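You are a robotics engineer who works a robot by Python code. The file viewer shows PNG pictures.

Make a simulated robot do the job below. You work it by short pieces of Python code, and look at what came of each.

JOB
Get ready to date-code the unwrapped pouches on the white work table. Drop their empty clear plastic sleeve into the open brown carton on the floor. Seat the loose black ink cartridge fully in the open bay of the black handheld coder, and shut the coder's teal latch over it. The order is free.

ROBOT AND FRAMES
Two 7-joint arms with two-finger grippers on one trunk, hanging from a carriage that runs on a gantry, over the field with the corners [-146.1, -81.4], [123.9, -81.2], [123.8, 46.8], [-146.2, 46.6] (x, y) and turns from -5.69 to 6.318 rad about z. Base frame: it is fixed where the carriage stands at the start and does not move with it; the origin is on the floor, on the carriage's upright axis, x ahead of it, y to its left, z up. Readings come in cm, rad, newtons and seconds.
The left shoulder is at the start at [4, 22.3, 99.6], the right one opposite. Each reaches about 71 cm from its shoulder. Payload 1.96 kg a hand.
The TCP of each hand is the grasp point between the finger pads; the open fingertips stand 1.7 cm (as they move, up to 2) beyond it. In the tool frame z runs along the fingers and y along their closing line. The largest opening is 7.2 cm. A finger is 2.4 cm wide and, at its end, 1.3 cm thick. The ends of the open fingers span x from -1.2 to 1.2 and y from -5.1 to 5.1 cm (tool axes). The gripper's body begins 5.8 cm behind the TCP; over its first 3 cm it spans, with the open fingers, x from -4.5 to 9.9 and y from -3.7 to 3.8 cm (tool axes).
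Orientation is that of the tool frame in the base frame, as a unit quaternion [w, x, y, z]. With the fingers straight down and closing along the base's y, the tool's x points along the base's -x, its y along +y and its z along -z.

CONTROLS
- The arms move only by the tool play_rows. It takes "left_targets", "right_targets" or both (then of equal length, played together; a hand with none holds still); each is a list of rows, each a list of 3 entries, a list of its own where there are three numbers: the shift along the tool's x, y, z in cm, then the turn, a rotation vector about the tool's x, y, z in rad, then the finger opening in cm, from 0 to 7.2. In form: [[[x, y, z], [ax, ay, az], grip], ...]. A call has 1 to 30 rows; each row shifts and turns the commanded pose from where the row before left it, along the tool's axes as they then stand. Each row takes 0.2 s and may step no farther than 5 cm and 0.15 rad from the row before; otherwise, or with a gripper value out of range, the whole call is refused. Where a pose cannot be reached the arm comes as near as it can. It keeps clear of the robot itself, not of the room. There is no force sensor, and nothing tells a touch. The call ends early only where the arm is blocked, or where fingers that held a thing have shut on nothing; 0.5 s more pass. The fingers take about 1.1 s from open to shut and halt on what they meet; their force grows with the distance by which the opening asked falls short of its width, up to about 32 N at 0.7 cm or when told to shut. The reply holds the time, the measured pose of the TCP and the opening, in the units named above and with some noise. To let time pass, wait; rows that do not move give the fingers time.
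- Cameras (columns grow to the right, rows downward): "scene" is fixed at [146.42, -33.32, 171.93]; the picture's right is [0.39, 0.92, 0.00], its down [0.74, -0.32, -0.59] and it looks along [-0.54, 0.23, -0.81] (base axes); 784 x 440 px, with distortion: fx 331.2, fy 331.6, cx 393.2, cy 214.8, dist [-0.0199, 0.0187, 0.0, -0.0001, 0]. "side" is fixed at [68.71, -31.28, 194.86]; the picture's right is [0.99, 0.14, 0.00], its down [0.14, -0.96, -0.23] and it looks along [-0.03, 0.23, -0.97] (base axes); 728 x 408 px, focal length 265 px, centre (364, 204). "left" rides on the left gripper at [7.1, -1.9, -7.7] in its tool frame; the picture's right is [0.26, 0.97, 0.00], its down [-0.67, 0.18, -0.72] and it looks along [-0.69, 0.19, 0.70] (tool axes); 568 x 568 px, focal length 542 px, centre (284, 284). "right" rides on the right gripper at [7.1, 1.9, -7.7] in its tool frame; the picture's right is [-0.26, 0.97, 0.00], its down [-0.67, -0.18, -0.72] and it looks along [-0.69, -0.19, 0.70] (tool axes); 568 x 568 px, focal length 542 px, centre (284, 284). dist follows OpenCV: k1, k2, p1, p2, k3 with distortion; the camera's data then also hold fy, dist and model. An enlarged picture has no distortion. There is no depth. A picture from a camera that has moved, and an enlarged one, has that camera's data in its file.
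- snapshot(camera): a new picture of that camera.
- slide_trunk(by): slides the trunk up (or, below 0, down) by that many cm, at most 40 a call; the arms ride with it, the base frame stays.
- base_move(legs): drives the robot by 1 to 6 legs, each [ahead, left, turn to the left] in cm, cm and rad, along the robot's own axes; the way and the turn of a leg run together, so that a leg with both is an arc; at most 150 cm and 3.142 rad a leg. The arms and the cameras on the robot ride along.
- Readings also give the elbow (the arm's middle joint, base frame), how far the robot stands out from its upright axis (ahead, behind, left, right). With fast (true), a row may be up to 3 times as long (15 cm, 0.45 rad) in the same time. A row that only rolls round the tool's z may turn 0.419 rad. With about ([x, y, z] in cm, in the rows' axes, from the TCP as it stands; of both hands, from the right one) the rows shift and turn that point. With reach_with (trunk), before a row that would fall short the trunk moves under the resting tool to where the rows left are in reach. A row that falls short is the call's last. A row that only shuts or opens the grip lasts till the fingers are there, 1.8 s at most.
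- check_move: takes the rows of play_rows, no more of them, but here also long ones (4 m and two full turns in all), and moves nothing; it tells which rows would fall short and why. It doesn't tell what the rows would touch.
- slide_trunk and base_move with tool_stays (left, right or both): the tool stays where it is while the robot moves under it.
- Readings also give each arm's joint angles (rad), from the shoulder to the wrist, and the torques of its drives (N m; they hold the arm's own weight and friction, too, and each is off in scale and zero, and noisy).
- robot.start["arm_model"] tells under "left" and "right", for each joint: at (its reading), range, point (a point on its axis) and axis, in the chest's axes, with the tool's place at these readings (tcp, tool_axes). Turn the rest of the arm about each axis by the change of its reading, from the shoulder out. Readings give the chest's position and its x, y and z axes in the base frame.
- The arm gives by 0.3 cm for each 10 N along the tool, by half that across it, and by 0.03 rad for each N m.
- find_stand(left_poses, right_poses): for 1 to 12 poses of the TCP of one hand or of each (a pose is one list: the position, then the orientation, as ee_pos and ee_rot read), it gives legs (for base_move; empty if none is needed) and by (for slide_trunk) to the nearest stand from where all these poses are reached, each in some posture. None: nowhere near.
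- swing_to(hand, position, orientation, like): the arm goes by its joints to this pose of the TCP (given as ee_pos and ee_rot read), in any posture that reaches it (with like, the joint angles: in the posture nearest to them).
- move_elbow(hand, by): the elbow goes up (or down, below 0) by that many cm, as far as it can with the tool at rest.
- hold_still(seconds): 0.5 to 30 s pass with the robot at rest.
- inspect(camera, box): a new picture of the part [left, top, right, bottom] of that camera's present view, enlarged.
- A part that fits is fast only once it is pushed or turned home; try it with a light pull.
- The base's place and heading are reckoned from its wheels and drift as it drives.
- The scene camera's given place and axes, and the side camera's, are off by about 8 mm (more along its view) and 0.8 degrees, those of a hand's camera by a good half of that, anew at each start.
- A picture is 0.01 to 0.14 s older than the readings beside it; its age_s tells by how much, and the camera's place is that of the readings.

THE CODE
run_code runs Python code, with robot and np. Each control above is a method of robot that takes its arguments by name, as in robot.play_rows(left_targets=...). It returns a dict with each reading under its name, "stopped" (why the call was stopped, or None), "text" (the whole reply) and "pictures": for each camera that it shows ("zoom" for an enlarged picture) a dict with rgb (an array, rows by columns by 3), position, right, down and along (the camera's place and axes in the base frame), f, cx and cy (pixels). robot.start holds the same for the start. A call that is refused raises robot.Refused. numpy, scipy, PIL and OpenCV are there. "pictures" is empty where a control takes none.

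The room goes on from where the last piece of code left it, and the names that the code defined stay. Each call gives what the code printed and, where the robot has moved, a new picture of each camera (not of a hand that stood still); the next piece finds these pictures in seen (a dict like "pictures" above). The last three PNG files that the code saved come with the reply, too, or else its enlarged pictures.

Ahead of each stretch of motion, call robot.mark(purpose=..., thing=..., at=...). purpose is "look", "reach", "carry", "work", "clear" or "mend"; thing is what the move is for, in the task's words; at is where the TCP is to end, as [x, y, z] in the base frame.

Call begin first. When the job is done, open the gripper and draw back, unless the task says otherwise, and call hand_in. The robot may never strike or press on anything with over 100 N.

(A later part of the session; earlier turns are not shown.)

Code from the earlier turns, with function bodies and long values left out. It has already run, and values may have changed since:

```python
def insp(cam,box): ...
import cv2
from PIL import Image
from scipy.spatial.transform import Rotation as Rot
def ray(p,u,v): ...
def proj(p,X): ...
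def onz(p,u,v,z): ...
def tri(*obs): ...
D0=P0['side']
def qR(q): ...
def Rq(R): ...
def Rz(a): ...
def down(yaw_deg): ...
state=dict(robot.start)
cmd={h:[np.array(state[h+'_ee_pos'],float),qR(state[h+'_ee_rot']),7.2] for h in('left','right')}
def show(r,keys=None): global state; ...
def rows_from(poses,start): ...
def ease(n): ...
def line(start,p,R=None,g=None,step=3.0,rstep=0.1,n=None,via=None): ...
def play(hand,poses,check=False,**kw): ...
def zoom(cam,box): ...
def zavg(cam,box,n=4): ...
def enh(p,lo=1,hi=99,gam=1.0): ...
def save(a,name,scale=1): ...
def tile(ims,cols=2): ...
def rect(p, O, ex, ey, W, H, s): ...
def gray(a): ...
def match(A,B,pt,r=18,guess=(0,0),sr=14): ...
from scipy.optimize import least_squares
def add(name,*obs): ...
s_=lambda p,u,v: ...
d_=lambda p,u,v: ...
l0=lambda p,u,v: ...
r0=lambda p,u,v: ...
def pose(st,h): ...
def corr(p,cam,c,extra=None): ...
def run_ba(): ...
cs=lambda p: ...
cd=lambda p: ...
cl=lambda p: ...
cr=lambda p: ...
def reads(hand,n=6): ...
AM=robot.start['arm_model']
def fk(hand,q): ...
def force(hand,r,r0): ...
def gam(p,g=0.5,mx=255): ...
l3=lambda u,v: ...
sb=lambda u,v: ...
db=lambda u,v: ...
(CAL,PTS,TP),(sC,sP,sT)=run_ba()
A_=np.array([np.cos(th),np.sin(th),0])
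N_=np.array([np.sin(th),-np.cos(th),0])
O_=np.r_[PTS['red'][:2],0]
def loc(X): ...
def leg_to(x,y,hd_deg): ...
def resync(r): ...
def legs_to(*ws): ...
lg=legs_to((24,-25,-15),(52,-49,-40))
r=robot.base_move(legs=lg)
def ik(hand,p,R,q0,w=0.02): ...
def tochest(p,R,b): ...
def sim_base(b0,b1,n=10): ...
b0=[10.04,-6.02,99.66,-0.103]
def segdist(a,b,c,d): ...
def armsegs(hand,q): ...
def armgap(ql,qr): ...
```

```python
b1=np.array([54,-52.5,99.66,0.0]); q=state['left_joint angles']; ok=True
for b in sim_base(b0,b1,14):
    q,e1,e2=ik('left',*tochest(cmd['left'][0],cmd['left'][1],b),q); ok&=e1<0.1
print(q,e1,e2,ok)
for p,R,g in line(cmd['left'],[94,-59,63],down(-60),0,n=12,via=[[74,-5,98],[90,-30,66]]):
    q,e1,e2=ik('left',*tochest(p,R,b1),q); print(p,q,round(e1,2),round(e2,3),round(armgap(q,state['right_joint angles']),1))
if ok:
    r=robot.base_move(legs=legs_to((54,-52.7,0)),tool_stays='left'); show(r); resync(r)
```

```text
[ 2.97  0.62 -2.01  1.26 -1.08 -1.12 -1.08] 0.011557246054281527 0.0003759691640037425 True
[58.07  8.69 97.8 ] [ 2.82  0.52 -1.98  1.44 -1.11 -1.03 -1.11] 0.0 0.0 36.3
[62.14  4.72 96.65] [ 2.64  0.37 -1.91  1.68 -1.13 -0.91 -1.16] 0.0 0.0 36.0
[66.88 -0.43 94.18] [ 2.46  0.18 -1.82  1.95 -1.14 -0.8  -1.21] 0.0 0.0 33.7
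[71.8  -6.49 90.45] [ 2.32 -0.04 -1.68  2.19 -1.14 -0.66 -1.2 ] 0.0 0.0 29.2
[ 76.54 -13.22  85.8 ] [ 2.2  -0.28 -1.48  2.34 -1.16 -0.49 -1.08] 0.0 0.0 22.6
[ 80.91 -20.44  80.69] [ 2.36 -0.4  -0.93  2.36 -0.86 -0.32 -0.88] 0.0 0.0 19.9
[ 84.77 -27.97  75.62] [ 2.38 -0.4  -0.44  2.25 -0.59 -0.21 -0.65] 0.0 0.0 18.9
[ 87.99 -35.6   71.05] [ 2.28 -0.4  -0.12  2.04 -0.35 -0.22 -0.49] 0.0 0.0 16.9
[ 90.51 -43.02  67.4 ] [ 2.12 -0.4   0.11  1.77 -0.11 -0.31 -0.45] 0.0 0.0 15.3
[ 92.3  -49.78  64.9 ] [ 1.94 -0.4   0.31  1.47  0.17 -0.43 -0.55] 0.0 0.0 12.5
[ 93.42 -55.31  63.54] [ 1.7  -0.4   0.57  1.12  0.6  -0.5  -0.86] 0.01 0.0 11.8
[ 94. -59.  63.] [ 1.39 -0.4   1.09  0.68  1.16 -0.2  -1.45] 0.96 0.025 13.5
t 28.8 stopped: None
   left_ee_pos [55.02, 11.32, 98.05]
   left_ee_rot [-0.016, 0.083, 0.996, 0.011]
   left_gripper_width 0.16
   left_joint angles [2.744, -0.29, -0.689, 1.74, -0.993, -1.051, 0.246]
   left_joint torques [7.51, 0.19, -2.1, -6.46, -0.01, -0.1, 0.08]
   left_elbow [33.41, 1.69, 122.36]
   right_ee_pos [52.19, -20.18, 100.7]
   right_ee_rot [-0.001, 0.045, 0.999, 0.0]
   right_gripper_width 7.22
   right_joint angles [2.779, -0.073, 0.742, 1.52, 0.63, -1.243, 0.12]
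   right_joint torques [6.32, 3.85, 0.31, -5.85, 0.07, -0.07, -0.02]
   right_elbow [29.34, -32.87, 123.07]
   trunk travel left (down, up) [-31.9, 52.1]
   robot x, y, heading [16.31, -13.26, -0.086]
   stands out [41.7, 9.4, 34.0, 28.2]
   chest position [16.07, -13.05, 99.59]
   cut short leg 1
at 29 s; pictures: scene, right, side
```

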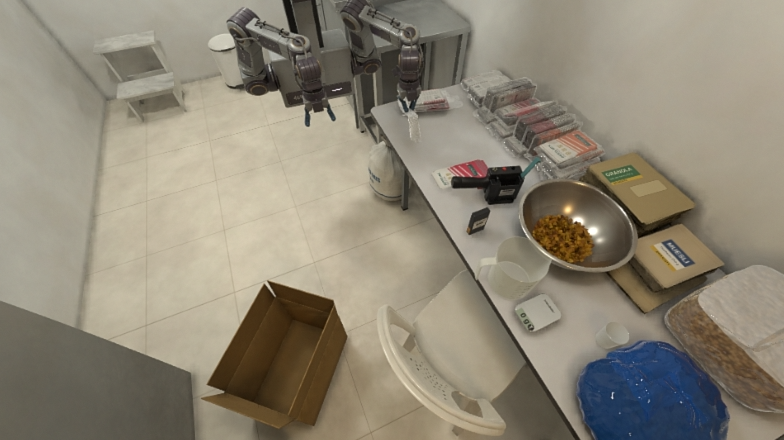

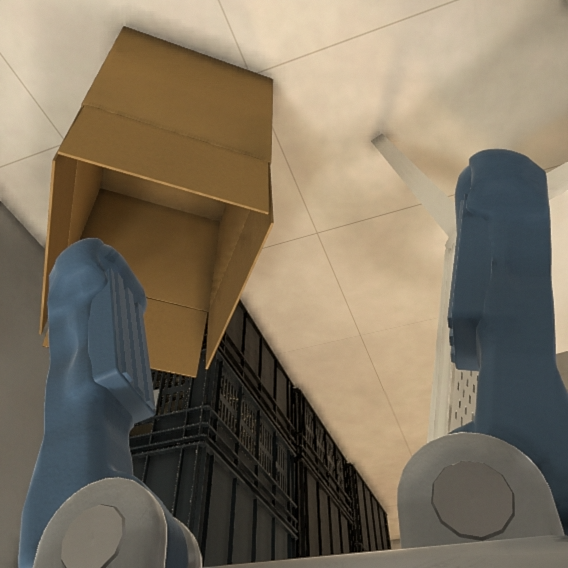

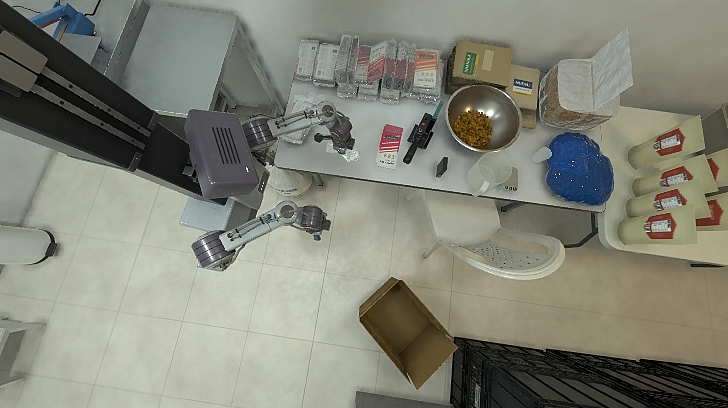

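```python
print(r['text'][-300:])
def bnow():
    ax=np.array(state['chest axes']); return np.r_[state['chest position'],np.arctan2(ax[0,1],ax[0,0])]
b0=bnow(); print(b0)
tgt=[66,-3,80]
ps=line(cmd['left'],tgt,down(-15),0,n=18,via=[[63,-1,97]])
play('left',ps,check=True)
q=state['left_joint angles']
for p,R,g in ps[2::3]:
    q,e1,e2=ik('left',*tochest(p,R,b0),q); print(p,q,round(e1,2),round(e2,3),round(armgap(q,state['right_joint angles']),1))
qa=q
for hd,sh in((-5,(60,-42)),(-20,(60,-42))):
    h=np.radians(hd); b1=np.r_[np.array(sh)-(Rz(h)@[4,22.3,0])[:2],99.66,h]; print(b1); q=qa
    for b in sim_base(b0,b1,10):
        q,e1,e2=ik('left',*tochest(tgt,down(-15),b),q); print(q,round(e1,2),round(e2,3),fk('left',q)[3][3])
```

```text
bow: [29.34, -32.87, 123.07]
trunk travel left (down, up): [-31.9, 52.1]
robot x, y, heading: [16.31, -13.26, -0.086]
stands out: [41.7, 9.4, 34.0, 28.2]
chest position: [16.07, -13.05, 99.59]
chest axes: [[0.9961, -0.0879, -0.0003], [0.0879, 0.9961, 0.0003], [0.0003, -0.0003, 1.0]]
cut short: leg 1
[ 16.07 -13.05  99.59  -0.09]
every row is in reach
[56.63  8.87 97.66] [ 2.72 -0.28 -0.6   1.67 -0.99 -1.06  0.34] 0.0 0.0 25.8
[59.27  4.99 96.07] [ 2.65 -0.27 -0.47  1.56 -0.95 -1.05  0.45] 0.0 0.0 23.6
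[62.07  1.17 92.48] [ 2.51 -0.29 -0.39  1.43 -0.89 -1.    0.51] 0.0 0.0 21.0
[64.18 -1.35 87.52] [ 2.36 -0.32 -0.35  1.34 -0.82 -0.92  0.51] 0.0 0.0 19.3
[65.43 -2.57 82.87] [ 2.22 -0.33 -0.35  1.27 -0.76 -0.84  0.5 ] 0.0 0.0 18.4
[66. -3. 80.] [ 2.14 -0.34 -0.36  1.23 -0.73 -0.8   0.48] 0.0 0.0 18.3
[ 54.07 -63.87  99.66  -0.09]
[ 2.25 -0.38 -0.47  1.56 -0.76 -0.63  0.31] 0.0 0.0 [24.72 13.7  13.56]
[ 2.31 -0.39 -0.57  1.81 -0.78 -0.52  0.12] 0.0 0.0 [23.8  13.81 14.94]
[ 2.34 -0.35 -0.69  2.   -0.79 -0.44 -0.1 ] 0.0 0.0 [23.58 14.98 15.82]
[ 2.34 -0.27 -0.83  2.13 -0.79 -0.39 -0.34] 0.0 0.0 [23.8  17.32 16.44]
[ 2.33 -0.14 -0.98  2.21 -0.78 -0.36 -0.58] 0.0 0.0 [24.06 20.83 16.8 ]
[ 2.32  0.02 -1.13  2.22 -0.78 -0.36 -0.81] 0.0 0.0 [23.87 25.22 16.84]
[ 2.32  0.2  -1.28  2.16 -0.79 -0.38 -1.  ] 0.0 0.0 [22.86 29.99 16.48]
[ 2.34  0.39 -1.41  2.04 -0.81 -0.42 -1.14] 0.0 0.0 [20.89 34.68 15.73]
[ 2.39  0.58 -1.52  1.86 -0.84 -0.48 -1.21] 0.0 0.0 [17.92 38.97 14.64]
[ 2.48  0.79 -1.64  1.62 -0.87 -0.56 -1.24] 0.0 0.0 [13.93 42.65 13.14]
[ 48.61 -61.59  99.66  -0.35]
[ 2.26 -0.38 -0.47  1.59 -0.76 -0.62  0.32] 0.0 0.0 [24.58 13.74 13.8 ]
[ 2.33 -0.38 -0.58  1.86 -0.77 -0.5   0.12] 0.0 0.0 [23.59 13.99 15.31]
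[ 2.35 -0.33 -0.72  2.07 -0.77 -0.41 -0.11] 0.0 0.0 [23.33 15.44 16.32]
[ 2.36 -0.23 -0.87  2.22 -0.76 -0.36 -0.36] 0.0 0.0 [23.48 18.29 17.07]
[ 2.36 -0.08 -1.05  2.3  -0.75 -0.33 -0.62] 0.0 0.0 [23.46 22.5  17.55]
[ 2.36  0.11 -1.24  2.31 -0.74 -0.33 -0.86] 0.0 0.0 [22.64 27.61 17.63]
[ 2.39  0.31 -1.42  2.24 -0.75 -0.35 -1.06] 0.0 0.0 [20.69 32.86 17.2 ]
[ 2.44  0.52 -1.59  2.1  -0.79 -0.4  -1.19] 0.0 0.0 [17.62 37.64 16.29]
[ 2.54  0.73 -1.77  1.89 -0.83 -0.47 -1.24] 0.0 0.0 [13.53 41.6  14.91]
[ 2.73  0.92 -1.98  1.61 -0.89 -0.56 -1.23] 0.0 0.0 [ 8.41 44.57 13.04]
at 29 s; pictures: scene, side
```

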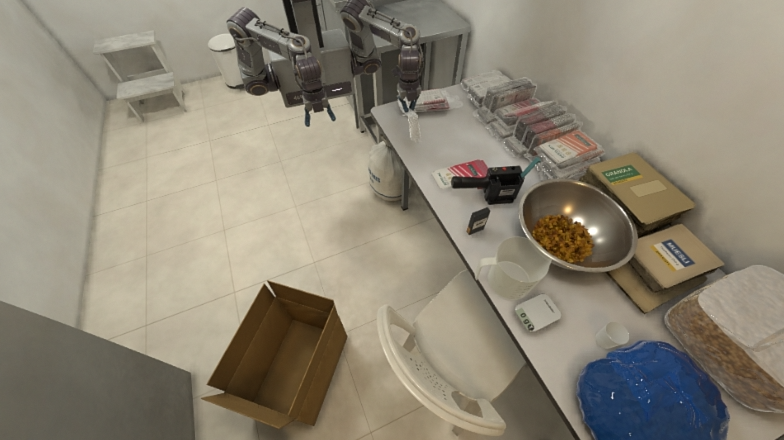

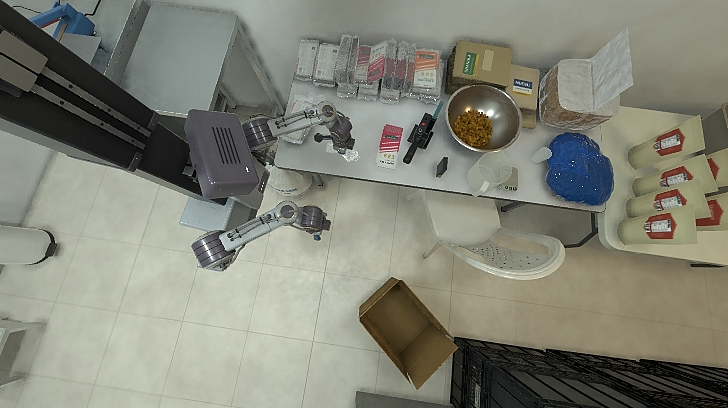

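```python
r=play('left',ps)
```

```text
t 33.0 stopped: None
   left_ee_pos [66.07, -2.88, 79.98]
   left_ee_rot [0.001, 0.132, 0.991, 0.003]
   left_gripper_width 0.16
   left_joint angles [2.138, -0.333, -0.344, 1.232, -0.7, -0.81, 0.461]
   left_joint torques [11.64, 1.75, -1.89, -6.39, -0.16, -0.14, 0.08]
   left_elbow [43.49, -1.05, 110.89]
   left joints allow a turn about the tool's z of [3.665, -4.014]
   robot x, y, heading [16.32, -13.27, -0.086]
   chest position [16.11, -13.1, 99.59]
   err [ 0.07  0.12 -0.02] rot err [0.0057, -0.0028, -0.003]
at 33 s; pictures: scene, left, side
```

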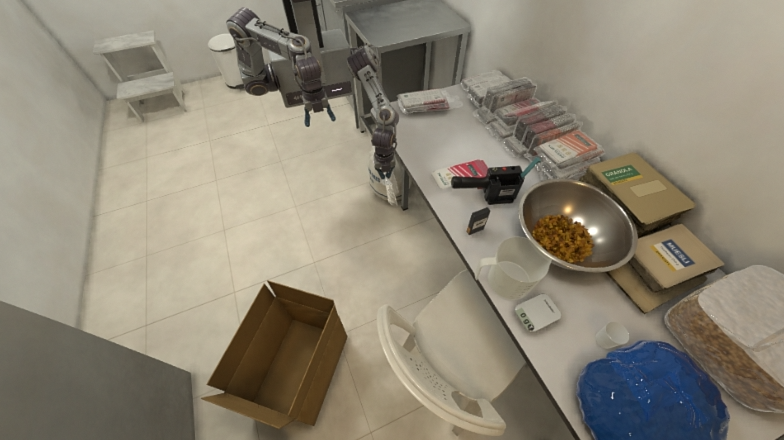

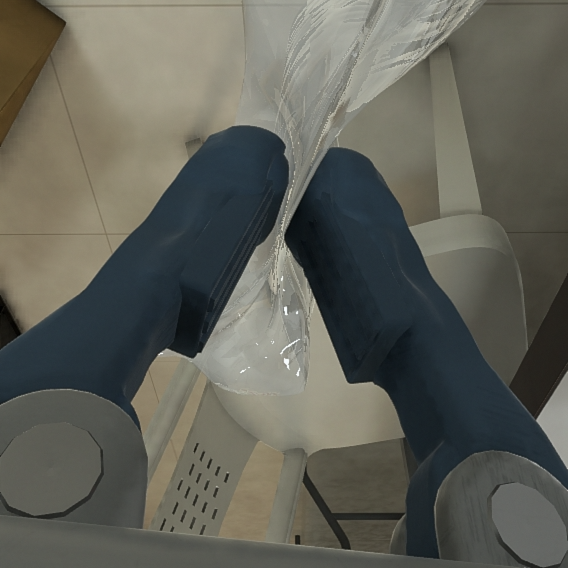

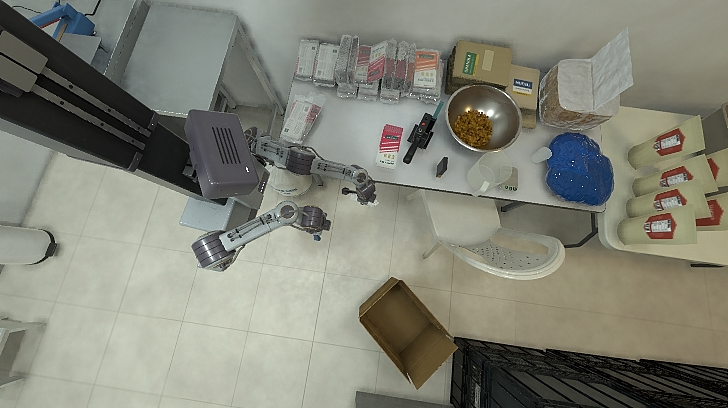

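```python
b0=bnow(); q=state['left_joint angles']
ba=np.array([21,-35,99.6,np.radians(-10)]); bb=np.array([50,-58,99.6,np.radians(-15)])
for b in sim_base(b0,ba,5)+sim_base(ba,bb,6):
    q,e1,e2=ik('left',*tochest(tgt,down(-15),b),q); print(q,round(e1,2),round(e2,3))
for p,R,g in line(cmd['left'],[94.5,-60,60],down(-50),0,n=8,via=[[84,-25,72]]):
    q,e1,e2=ik('left',*tochest(p,R,bb),q); print(p,q,round(e1,2),round(e2,3),round(armgap(q,state['right_joint angles']),1))
r=robot.base_move(legs=legs_to((21,-35,-10),(50,-58,-15)),tool_stays='left'); show(r); resync(r)
```

```text
[ 2.19 -0.31 -0.44  1.41 -0.73 -0.71  0.34] 0.0 0.0
[ 2.22 -0.27 -0.54  1.54 -0.75 -0.64  0.22] 0.0 0.0
[ 2.22 -0.2  -0.64  1.62 -0.77 -0.6   0.09] 0.0 0.0
[ 2.22 -0.12 -0.74  1.67 -0.78 -0.58 -0.04] 0.0 0.0
[ 2.21 -0.02 -0.84  1.68 -0.8  -0.57 -0.16] 0.0 0.0
[ 2.24  0.01 -0.98  1.88 -0.82 -0.48 -0.37] 0.0 0.0
[ 2.26  0.09 -1.13  2.01 -0.83 -0.42 -0.59] 0.0 0.0
[ 2.27  0.22 -1.29  2.08 -0.85 -0.39 -0.82] 0.0 0.0
[ 2.3   0.38 -1.45  2.08 -0.88 -0.39 -1.02] 0.0 0.0
[ 2.35  0.57 -1.62  2.   -0.92 -0.4  -1.18] 0.0 0.0
[ 2.45  0.77 -1.8   1.85 -0.97 -0.44 -1.27] 0.0 0.0
[68.86 -6.64 78.68] [ 2.35  0.66 -1.66  2.01 -0.92 -0.36 -1.29] 0.0 0.0 36.3
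[ 73.23 -12.82  76.46] [ 2.25  0.47 -1.42  2.19 -0.84 -0.23 -1.24] 0.0 0.0 35.8
[ 78.21 -20.92  73.58] [ 2.15  0.22 -1.11  2.31 -0.77 -0.07 -1.06] 0.0 0.0 32.8
[ 83.07 -30.18  70.32] [ 2.07 -0.06 -0.78  2.27 -0.69  0.02 -0.72] 0.0 0.0 26.4
[ 87.34 -39.71  67.  ] [ 2.01 -0.29 -0.52  2.07 -0.59 -0.01 -0.38] 0.0 0.0 19.9
[ 90.73 -48.53  63.95] [ 1.93 -0.4  -0.35  1.77 -0.47 -0.15 -0.17] 0.0 0.0 17.1
[ 93.14 -55.63  61.5 ] [ 1.81 -0.4  -0.21  1.45 -0.32 -0.33 -0.12] 0.0 0.0 17.5
[ 94.5 -60.   60. ] [ 1.69 -0.4  -0.15  1.2  -0.22 -0.48 -0.13] 0.0 0.0 16.8
t 46.0 stopped: None
   left_ee_pos [66.25, -2.87, 79.96]
   left_ee_rot [0.002, 0.133, 0.991, 0.0]
   left_gripper_width 0.16
   left_joint angles [2.423, 0.773, -1.798, 1.857, -0.991, -0.426, -1.26]
   left_joint torques [0.18, -10.54, -3.61, -3.73, 0.06, -0.09, 0.12]
   left_elbow [74.91, -20.63, 112.72]
   right_ee_pos [84.27, -70.85, 100.9]
   right_ee_rot [-0.001, 0.13, 0.991, 0.0]
   right_gripper_width 7.22
   right_joint angles [2.779, -0.073, 0.742, 1.52, 0.63, -1.243, 0.119]
   right_joint torques [6.2, 4.14, 0.06, -6.11, 0.02, -0.13, -0.03]
   right_elbow [59.7, -79.47, 123.26]
   trunk travel left (down, up) [-31.9, 52.1]
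   robot x, y, heading [49.98, -57.66, -0.267]
   stands out [41.1, 9.4, 61.5, 28.2]
   chest position [49.93, -57.76, 99.59]
at 46 s; pictures: scene, right, side
```

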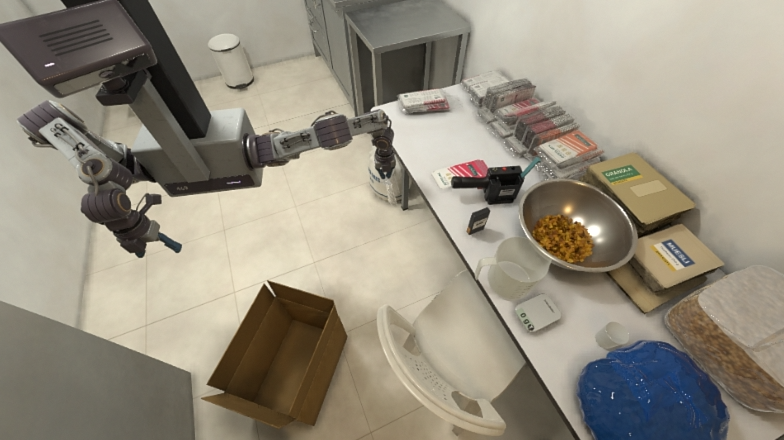

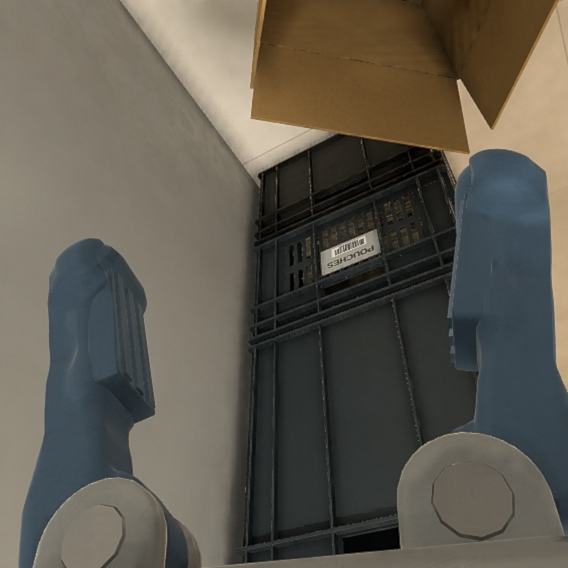

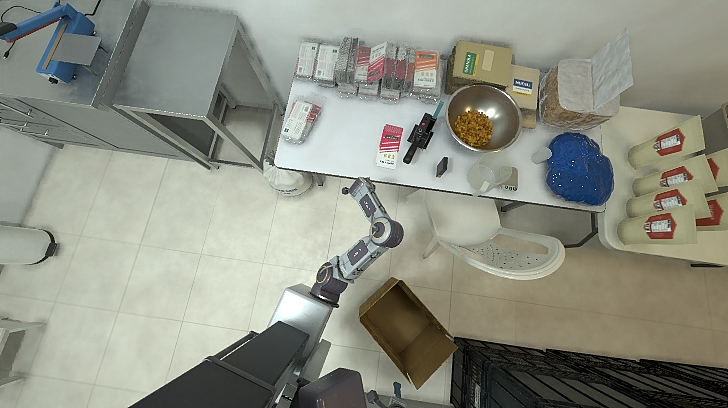

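```python
def path(start,p,R,g,n,via=None,ramp=3):
    # even speed with short ramps
    v=np.minimum(1,np.minimum(np.arange(1,n+1),np.arange(n,0,-1))/(ramp+0.0)); s=np.cumsum(v)/v.sum()
    global ease
    old=ease; ease=lambda n_:s
    try: return line(start,p,R,g,n=n,via=via)
    finally: ease=old
ps=path(cmd['left'],[94.5,-60,57],down(-50),0,50,via=[[82,-22,80],[94.5,-60,80]])
print(np.array([p for p,_,_ in ps[4::5]]))
play('left',ps[1::2],check=True)
robot.mark(purpose='carry',thing='empty clear plastic sleeve',at=[94.5,-60,57])
r=play('left',ps[:25])
if r['stopped'] is None and r['left_gripper_width']>0.05: r=play('left',ps[25:])
a=zoom('scene',[190,230,380,435])
```

```text
[[ 69.99  -7.83  79.96]
 [ 74.18 -14.36  79.85]
 [ 77.98 -21.12  79.55]
 [ 81.47 -28.02  78.94]
 [ 84.7  -35.    77.89]
 [ 87.69 -41.95  76.21]
 [ 90.4  -48.72  73.56]
 [ 92.68 -54.8   69.37]
 [ 94.15 -58.97  63.08]
 [ 94.5  -60.    57.  ]]
every row is in reach
t 51.6 stopped: None
   left_ee_pos [84.76, -34.96, 77.91]
   left_ee_rot [0.003, 0.28, 0.96, 0.001]
   left_gripper_width 0.16
   left_joint angles [2.365, -0.307, -0.745, 2.34, -0.709, -0.23, -0.546]
   left_joint torques [7.62, -1.24, -2.29, -2.28, -0.04, -0.04, 0.05]
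   left_elbow [76.26, -48.07, 116.37]
   left joints allow a turn about the tool's z of [2.443, -3.491]
   robot x, y, heading [49.98, -57.66, -0.267]
   chest position [49.91, -57.76, 99.63]
   err [0.06 0.04 0.02] rot err [0.0008, -0.0044, 0.0022]
t 57.2 stopped: None
   left_ee_pos [94.7, -60.02, 57.07]
   left_ee_rot [0.001, 0.419, 0.908, 0.003]
   left_gripper_width 0.16
   left_joint angles [1.571, -0.286, 0.07, 1.063, 0.086, -0.506, -0.358]
   left_joint torques [11.16, -0.43, 0.48, -4.55, 0.0, -0.03, 0.08]
   left_elbow [81.67, -50.78, 96.58]
   left joints allow a turn about the tool's z of [2.967, -5.236]
   robot x, y, heading [49.98, -57.66, -0.267]
   chest position [49.91, -57.78, 99.57]
   err [ 0.2  -0.02  0.07] rot err [0.0046, -0.0043, 0.008]
at 58 s; pictures: scene, left, side, 125_zoom.png
```

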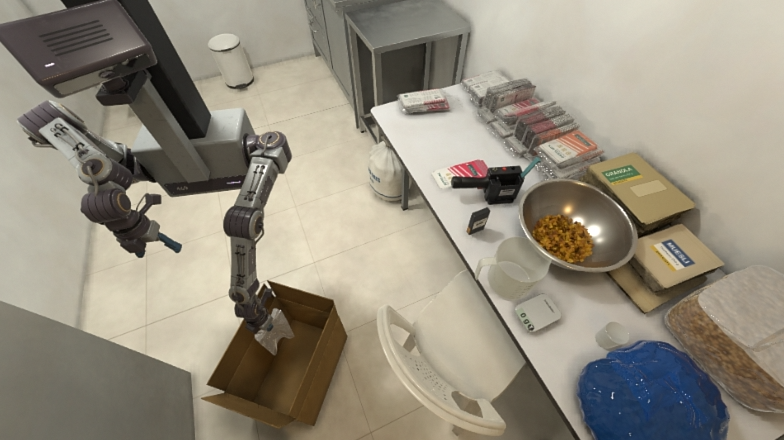

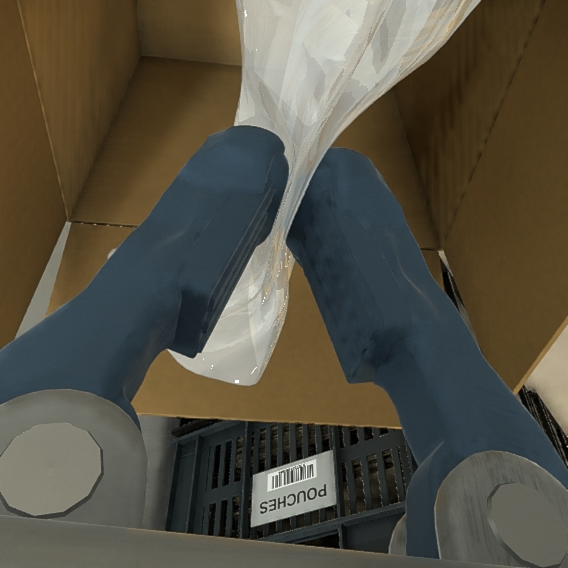

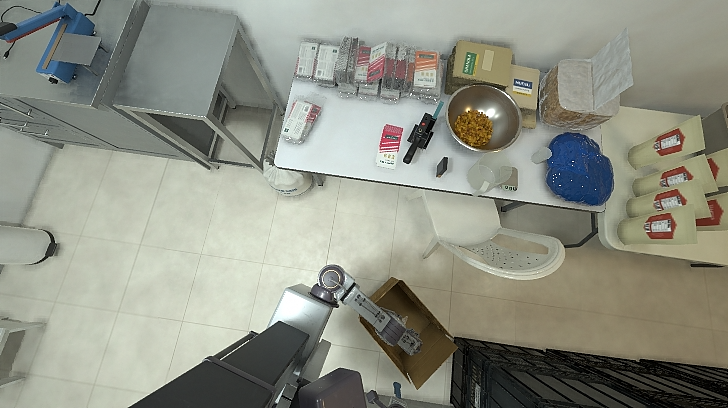

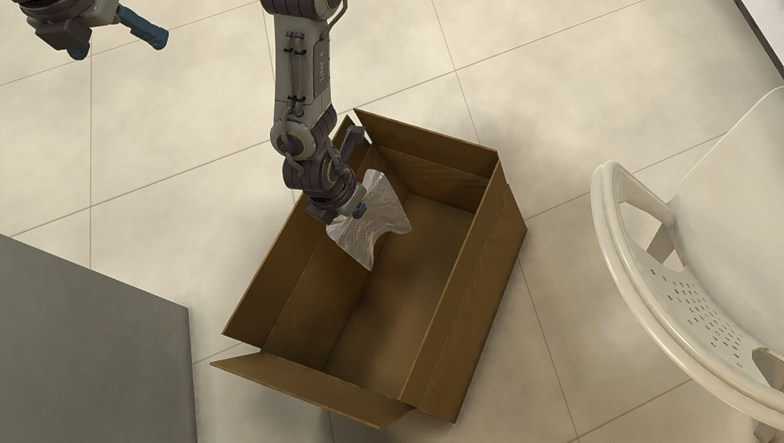

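```python
robot.mark(purpose='clear',thing='empty clear plastic sleeve',at=[94.5,-60,57])
p,R,g=cmd['left']
r=play('left',[(p,R,7.2)])
r=robot.hold_still(seconds=1.0); print(r['time_s'])
a=zoom('scene',[190,260,380,435])
```

```text
t 59.4 stopped: None
   left_ee_pos [94.72, -60.0, 57.08]
   left_ee_rot [0.001, 0.419, 0.908, 0.001]
   left_gripper_width 7.21
   left_joint angles [1.571, -0.283, 0.07, 1.065, 0.082, -0.504, -0.36]
   left_joint torques [11.72, 0.3, 0.62, -4.82, 0.02, -0.09, 0.13]
   left_elbow [81.6, -50.94, 97.17]
   left joints allow a turn about the tool's z of [2.967, -5.236]
   robot x, y, heading [49.98, -57.66, -0.267]
   chest position [49.91, -57.78, 99.57]
   err [0.22 0.   0.08] rot err [0.001, -0.0027, 0.008]
60.6
at 61 s; pictures: scene, left, side, 129_zoom.png
```

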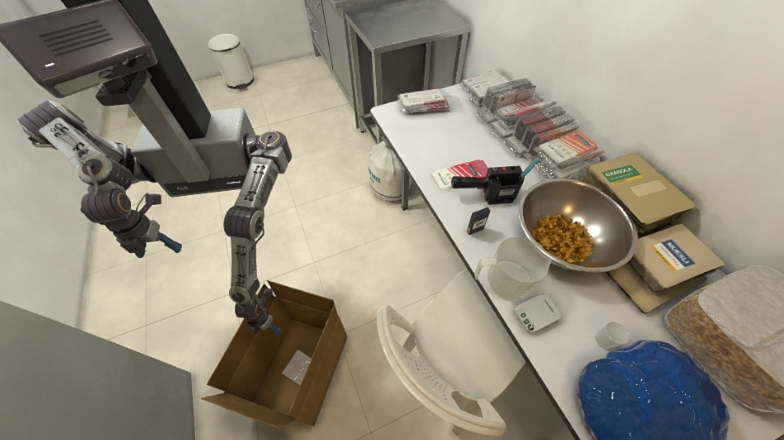

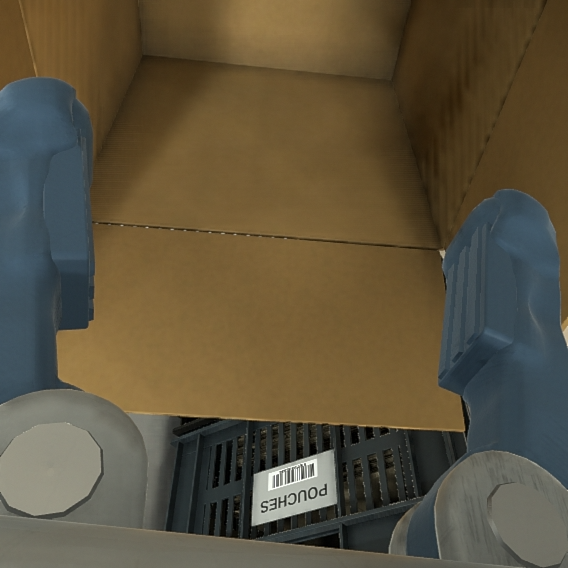

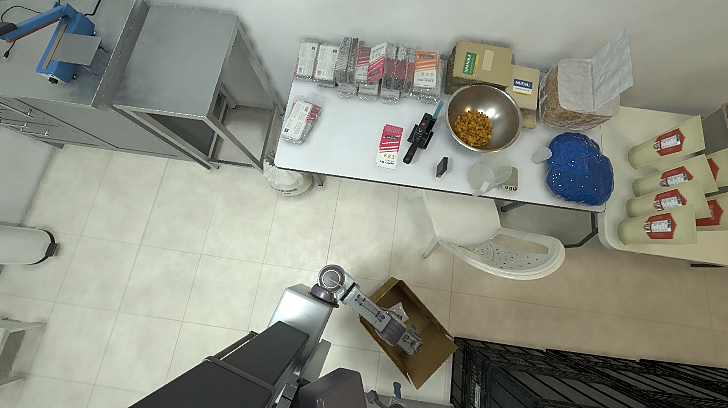

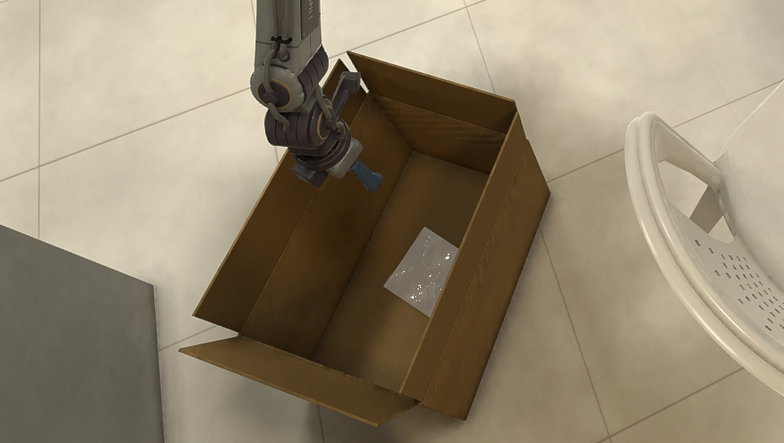

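```python
b0=bnow(); b1=np.array([47.5,0,99.6,b0[3]]); dB=b1[:3]-b0[:3]
pre=np.array([98.9,13.5,99.0])
ps=line(cmd['left'],pre-dB,down(90),7.2,n=24,via=[[97,-44,72]])
q=state['left_joint angles']
for p,R,g in ps[2::3]:
    q,e1,e2=ik('left',*tochest(p,R,b0),q); print(p,q,round(e1,2),round(e2,3),round(armgap(q,state['right_joint angles']),1))
def W(a,n,z): return O_+a*A_+n*N_+np.array([0,0,z])
for p,y in (([98.86,16.7,85.6],90),([98.86,16.7,99],90),(W(1.45,3.05,99),71),(W(1.45,3.05,87.5),71),(W(11,3.05,99),71),(W(11,3.05,94),71),(W(-2.3,3.05,89),71)):
    q,e1,e2=ik('left',*tochest(p,down(y),b1),q); print(np.array(p),q,round(e1,2),round(e2,3),round(armgap(q,state['right_joint angles']),1))
c=play('left',ps,check=True)
if 'every row is in reach' in c['text']:
    robot.mark(purpose='reach',thing='black ink cartridge',at=[98.86,16.7,85.6])
    r=play('left',ps)
    if r['stopped'] is None and np.linalg.norm(np.array(r['left_ee_pos'])-ps[-1][0])<1:
        keep=[cmd['left'][0].copy(),cmd['left'][1].copy()]
        r=robot.base_move(legs=legs_to((47.5,0,np.degrees(state['robot x, y, heading'][2])))); show(r); resync(r)
```

```text
[ 94.89 -57.66  59.36] [ 1.69 -0.21  0.12  1.23  0.1  -0.45 -0.26] 0.0 0.0 19.9
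[ 95.58 -54.2   63.55] [ 1.86 -0.09  0.17  1.43  0.15 -0.43 -0.07] 0.0 0.0 21.9
[ 96.53 -50.59  69.35] [ 2.06  0.05  0.2   1.58  0.23 -0.47  0.16] 0.0 0.0 24.6
[ 97.66 -47.61  76.26] [ 2.26  0.17  0.23  1.66  0.34 -0.59  0.44] 0.0 0.0 25.4
[ 98.83 -45.65  83.52] [ 2.42  0.24  0.25  1.63  0.48 -0.76  0.71] 0.0 0.0 22.0
[ 99.92 -44.64  90.26] [ 2.52  0.24  0.27  1.52  0.63 -0.96  0.93] 0.0 0.0 21.6
[100.78 -44.31  95.66] [ 2.56  0.18  0.25  1.35  0.75 -1.14  1.08] 0.0 0.0 23.2
[101.31 -44.28  98.97] [ 2.56  0.12  0.2   1.22  0.8  -1.28  1.16] 0.0 0.0 24.5
[98.86 16.7  85.6 ] [ 2.41  0.34  0.27  1.5   0.67 -0.83  1.28] 0.0 0.0 27.4
[98.86 16.7  99.  ] [ 2.61  0.16  0.11  1.28  0.69 -1.27  1.18] 0.0 0.0 26.9
[90.55 33.38 99.  ] [ 2.97  0.47 -0.12  1.58  1.08 -1.07  0.27] 0.02 0.0 36.3
[90.55 33.38 87.5 ] [ 2.89  0.72 -0.09  1.8   0.93 -0.69  0.48] 0.0 0.0 36.3
[93.67 42.41 99.  ] [ 2.75  0.45 -0.47  1.22  0.73 -1.29  0.17] 0.0 0.0 36.1
[93.67 42.41 94.  ] [ 2.76  0.55 -0.4   1.34  0.72 -1.11  0.23] 0.0 0.0 36.3
[89.32 29.84 89.  ] [ 2.94  0.55 -0.14  1.94  0.72 -0.75  0.68] 0.0 0.0 34.8
every row is in reach
t 66.1 stopped: None
   left_ee_pos [101.11, -44.2, 99.01]
   left_ee_rot [0.0, 0.709, -0.705, 0.002]
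   left_gripper_width 7.21
   left_joint angles [2.56, 0.122, 0.211, 1.222, 0.813, -1.272, 1.159]
   left_joint torques [9.97, -1.57, 0.9, -7.88, 0.06, -0.12, 0.14]
   left_elbow [75.96, -39.19, 119.63]
   left joints allow a turn about the tool's z of [5.76, -2.269]
   robot x, y, heading [49.98, -57.66, -0.267]
   chest position [49.91, -57.78, 99.57]
   err [-0.2   0.08  0.04] rot err [-0.0028, -0.0028, 0.0057]
t 69.7 stopped: None
   left_ee_pos [98.38, 13.74, 99.06]
   left_ee_rot [-0.001, 0.71, -0.705, 0.001]
   left_gripper_width 7.21
   left_joint angles [2.56, 0.12, 0.209, 1.22, 0.813, -1.272, 1.159]
   left_joint torques [10.2, -1.2, 1.11, -7.59, -0.05, -0.08, 0.12]
   left_elbow [73.07, 18.82, 119.81]
   right_ee_pos [81.34, -13.04, 100.94]
   right_ee_rot [0.0, 0.129, 0.992, 0.0]
   right_gripper_width 7.22
   right_joint angles [2.779, -0.073, 0.742, 1.518, 0.63, -1.243, 0.119]
   right_joint torques [6.4, 4.21, 0.18, -6.01, -0.02, -0.08, -0.01]
   right_elbow [56.88, -21.75, 122.94]
   trunk travel left (down, up) [-31.9, 52.1]
   robot x, y, heading [47.01, -0.05, -0.26]
   stands out [52.3, 9.4, 31.2, 28.2]
   chest position [46.96, 0.1, 99.68]
at 70 s; pictures: scene, right, left, side
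```

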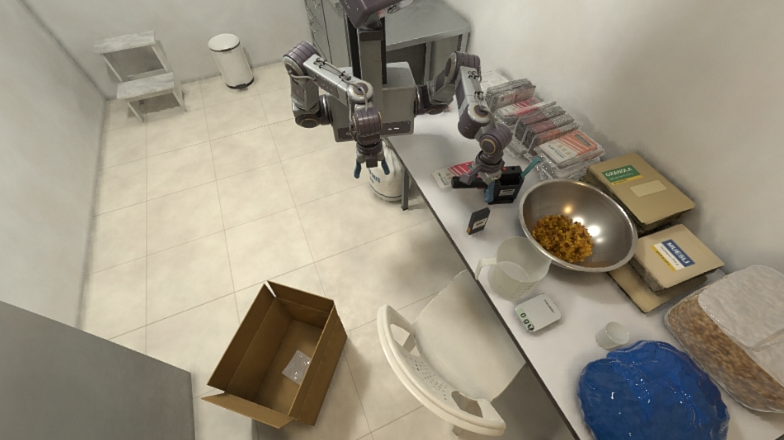

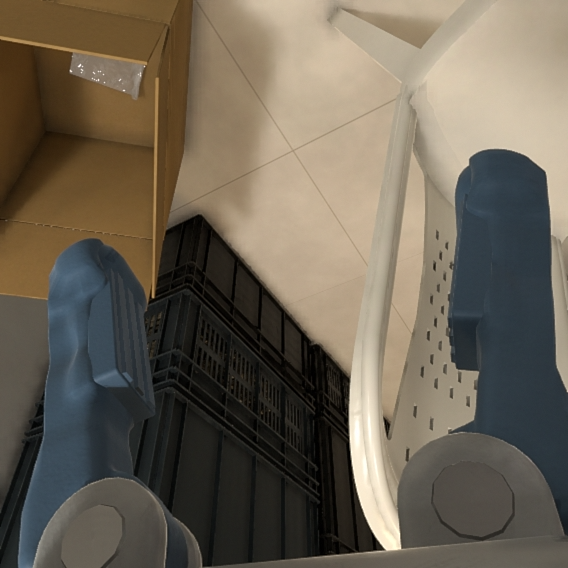

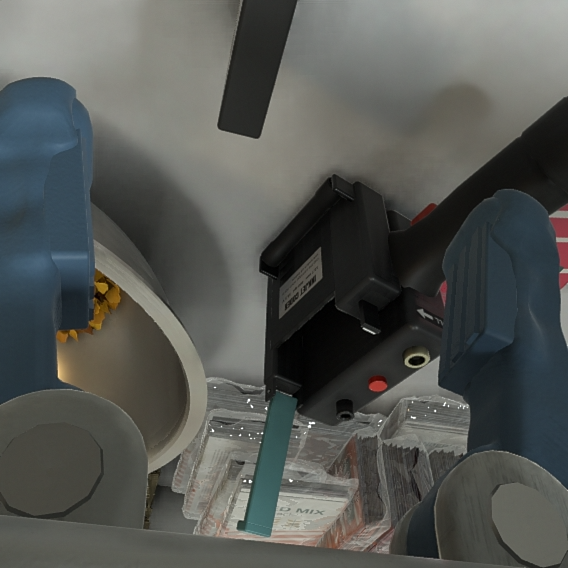

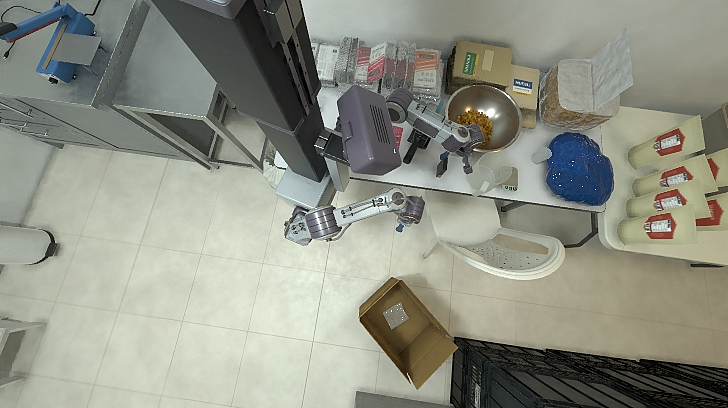

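```python
S_L4=dict(state)
zl4_b=zavg('left',[250,235,450,435],4); zl4_k=zavg('left',[180,0,340,160],4); zl4_l=zavg('left',[190,375,360,545],3)
zs_g4=zavg('scene',[462,160,522,240],2); zd_g4=zavg('side',[425,135,485,182],2)
def draw(p,pts,name,scale=2,g=0.55,lines=(),ret=False):
    im=cv2.resize(gam(p,g),None,fx=scale,fy=scale,interpolation=cv2.INTER_CUBIC).copy()
    for X in pts:
        u,v=proj(p,X)*scale-0.5; cv2.circle(im,(int(u*16),int(v*16)),3*16,(0,255,0),1,cv2.LINE_AA,4)
    for X,Y in lines:
        a=(proj(p,X)*scale-0.5)*16;b=(proj(p,Y)*scale-0.5)*16; cv2.line(im,tuple(int(x) for x in a),tuple(int(x) for x in b),(255,255,0),1,cv2.LINE_AA,4)
    if ret: return im
    Image.fromarray(im).save(name)
cn=['red','knob','ring','arrow','catch_a','catch_b','catch_base','wall_far','latch_root_in','latch_root_out','ear_far','blk_corner','post_corner']
draw(cl(zl4_b),[PTS[n] for n in cn],'a.png')
pl4=pose(S_L4,'left'); tp=[pl4[0]+pl4[1]@TP[n] for n in('led','plate','screw')]
save(tile([draw(cl(zl4_k),[PTS['k_tf+'],PTS['k_tf-']],'',1.2,ret=True),draw(cl(zl4_l),[],'',1.2,ret=True)],2),'b.png')
save(tile([draw(cs(zs_g4),tp,'',1.5,ret=True),draw(cd(zd_g4),tp,'',1.5,ret=True)],1),'c.png')
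```

```text
at 70 s; pictures: a.png, b.png, c.png
```

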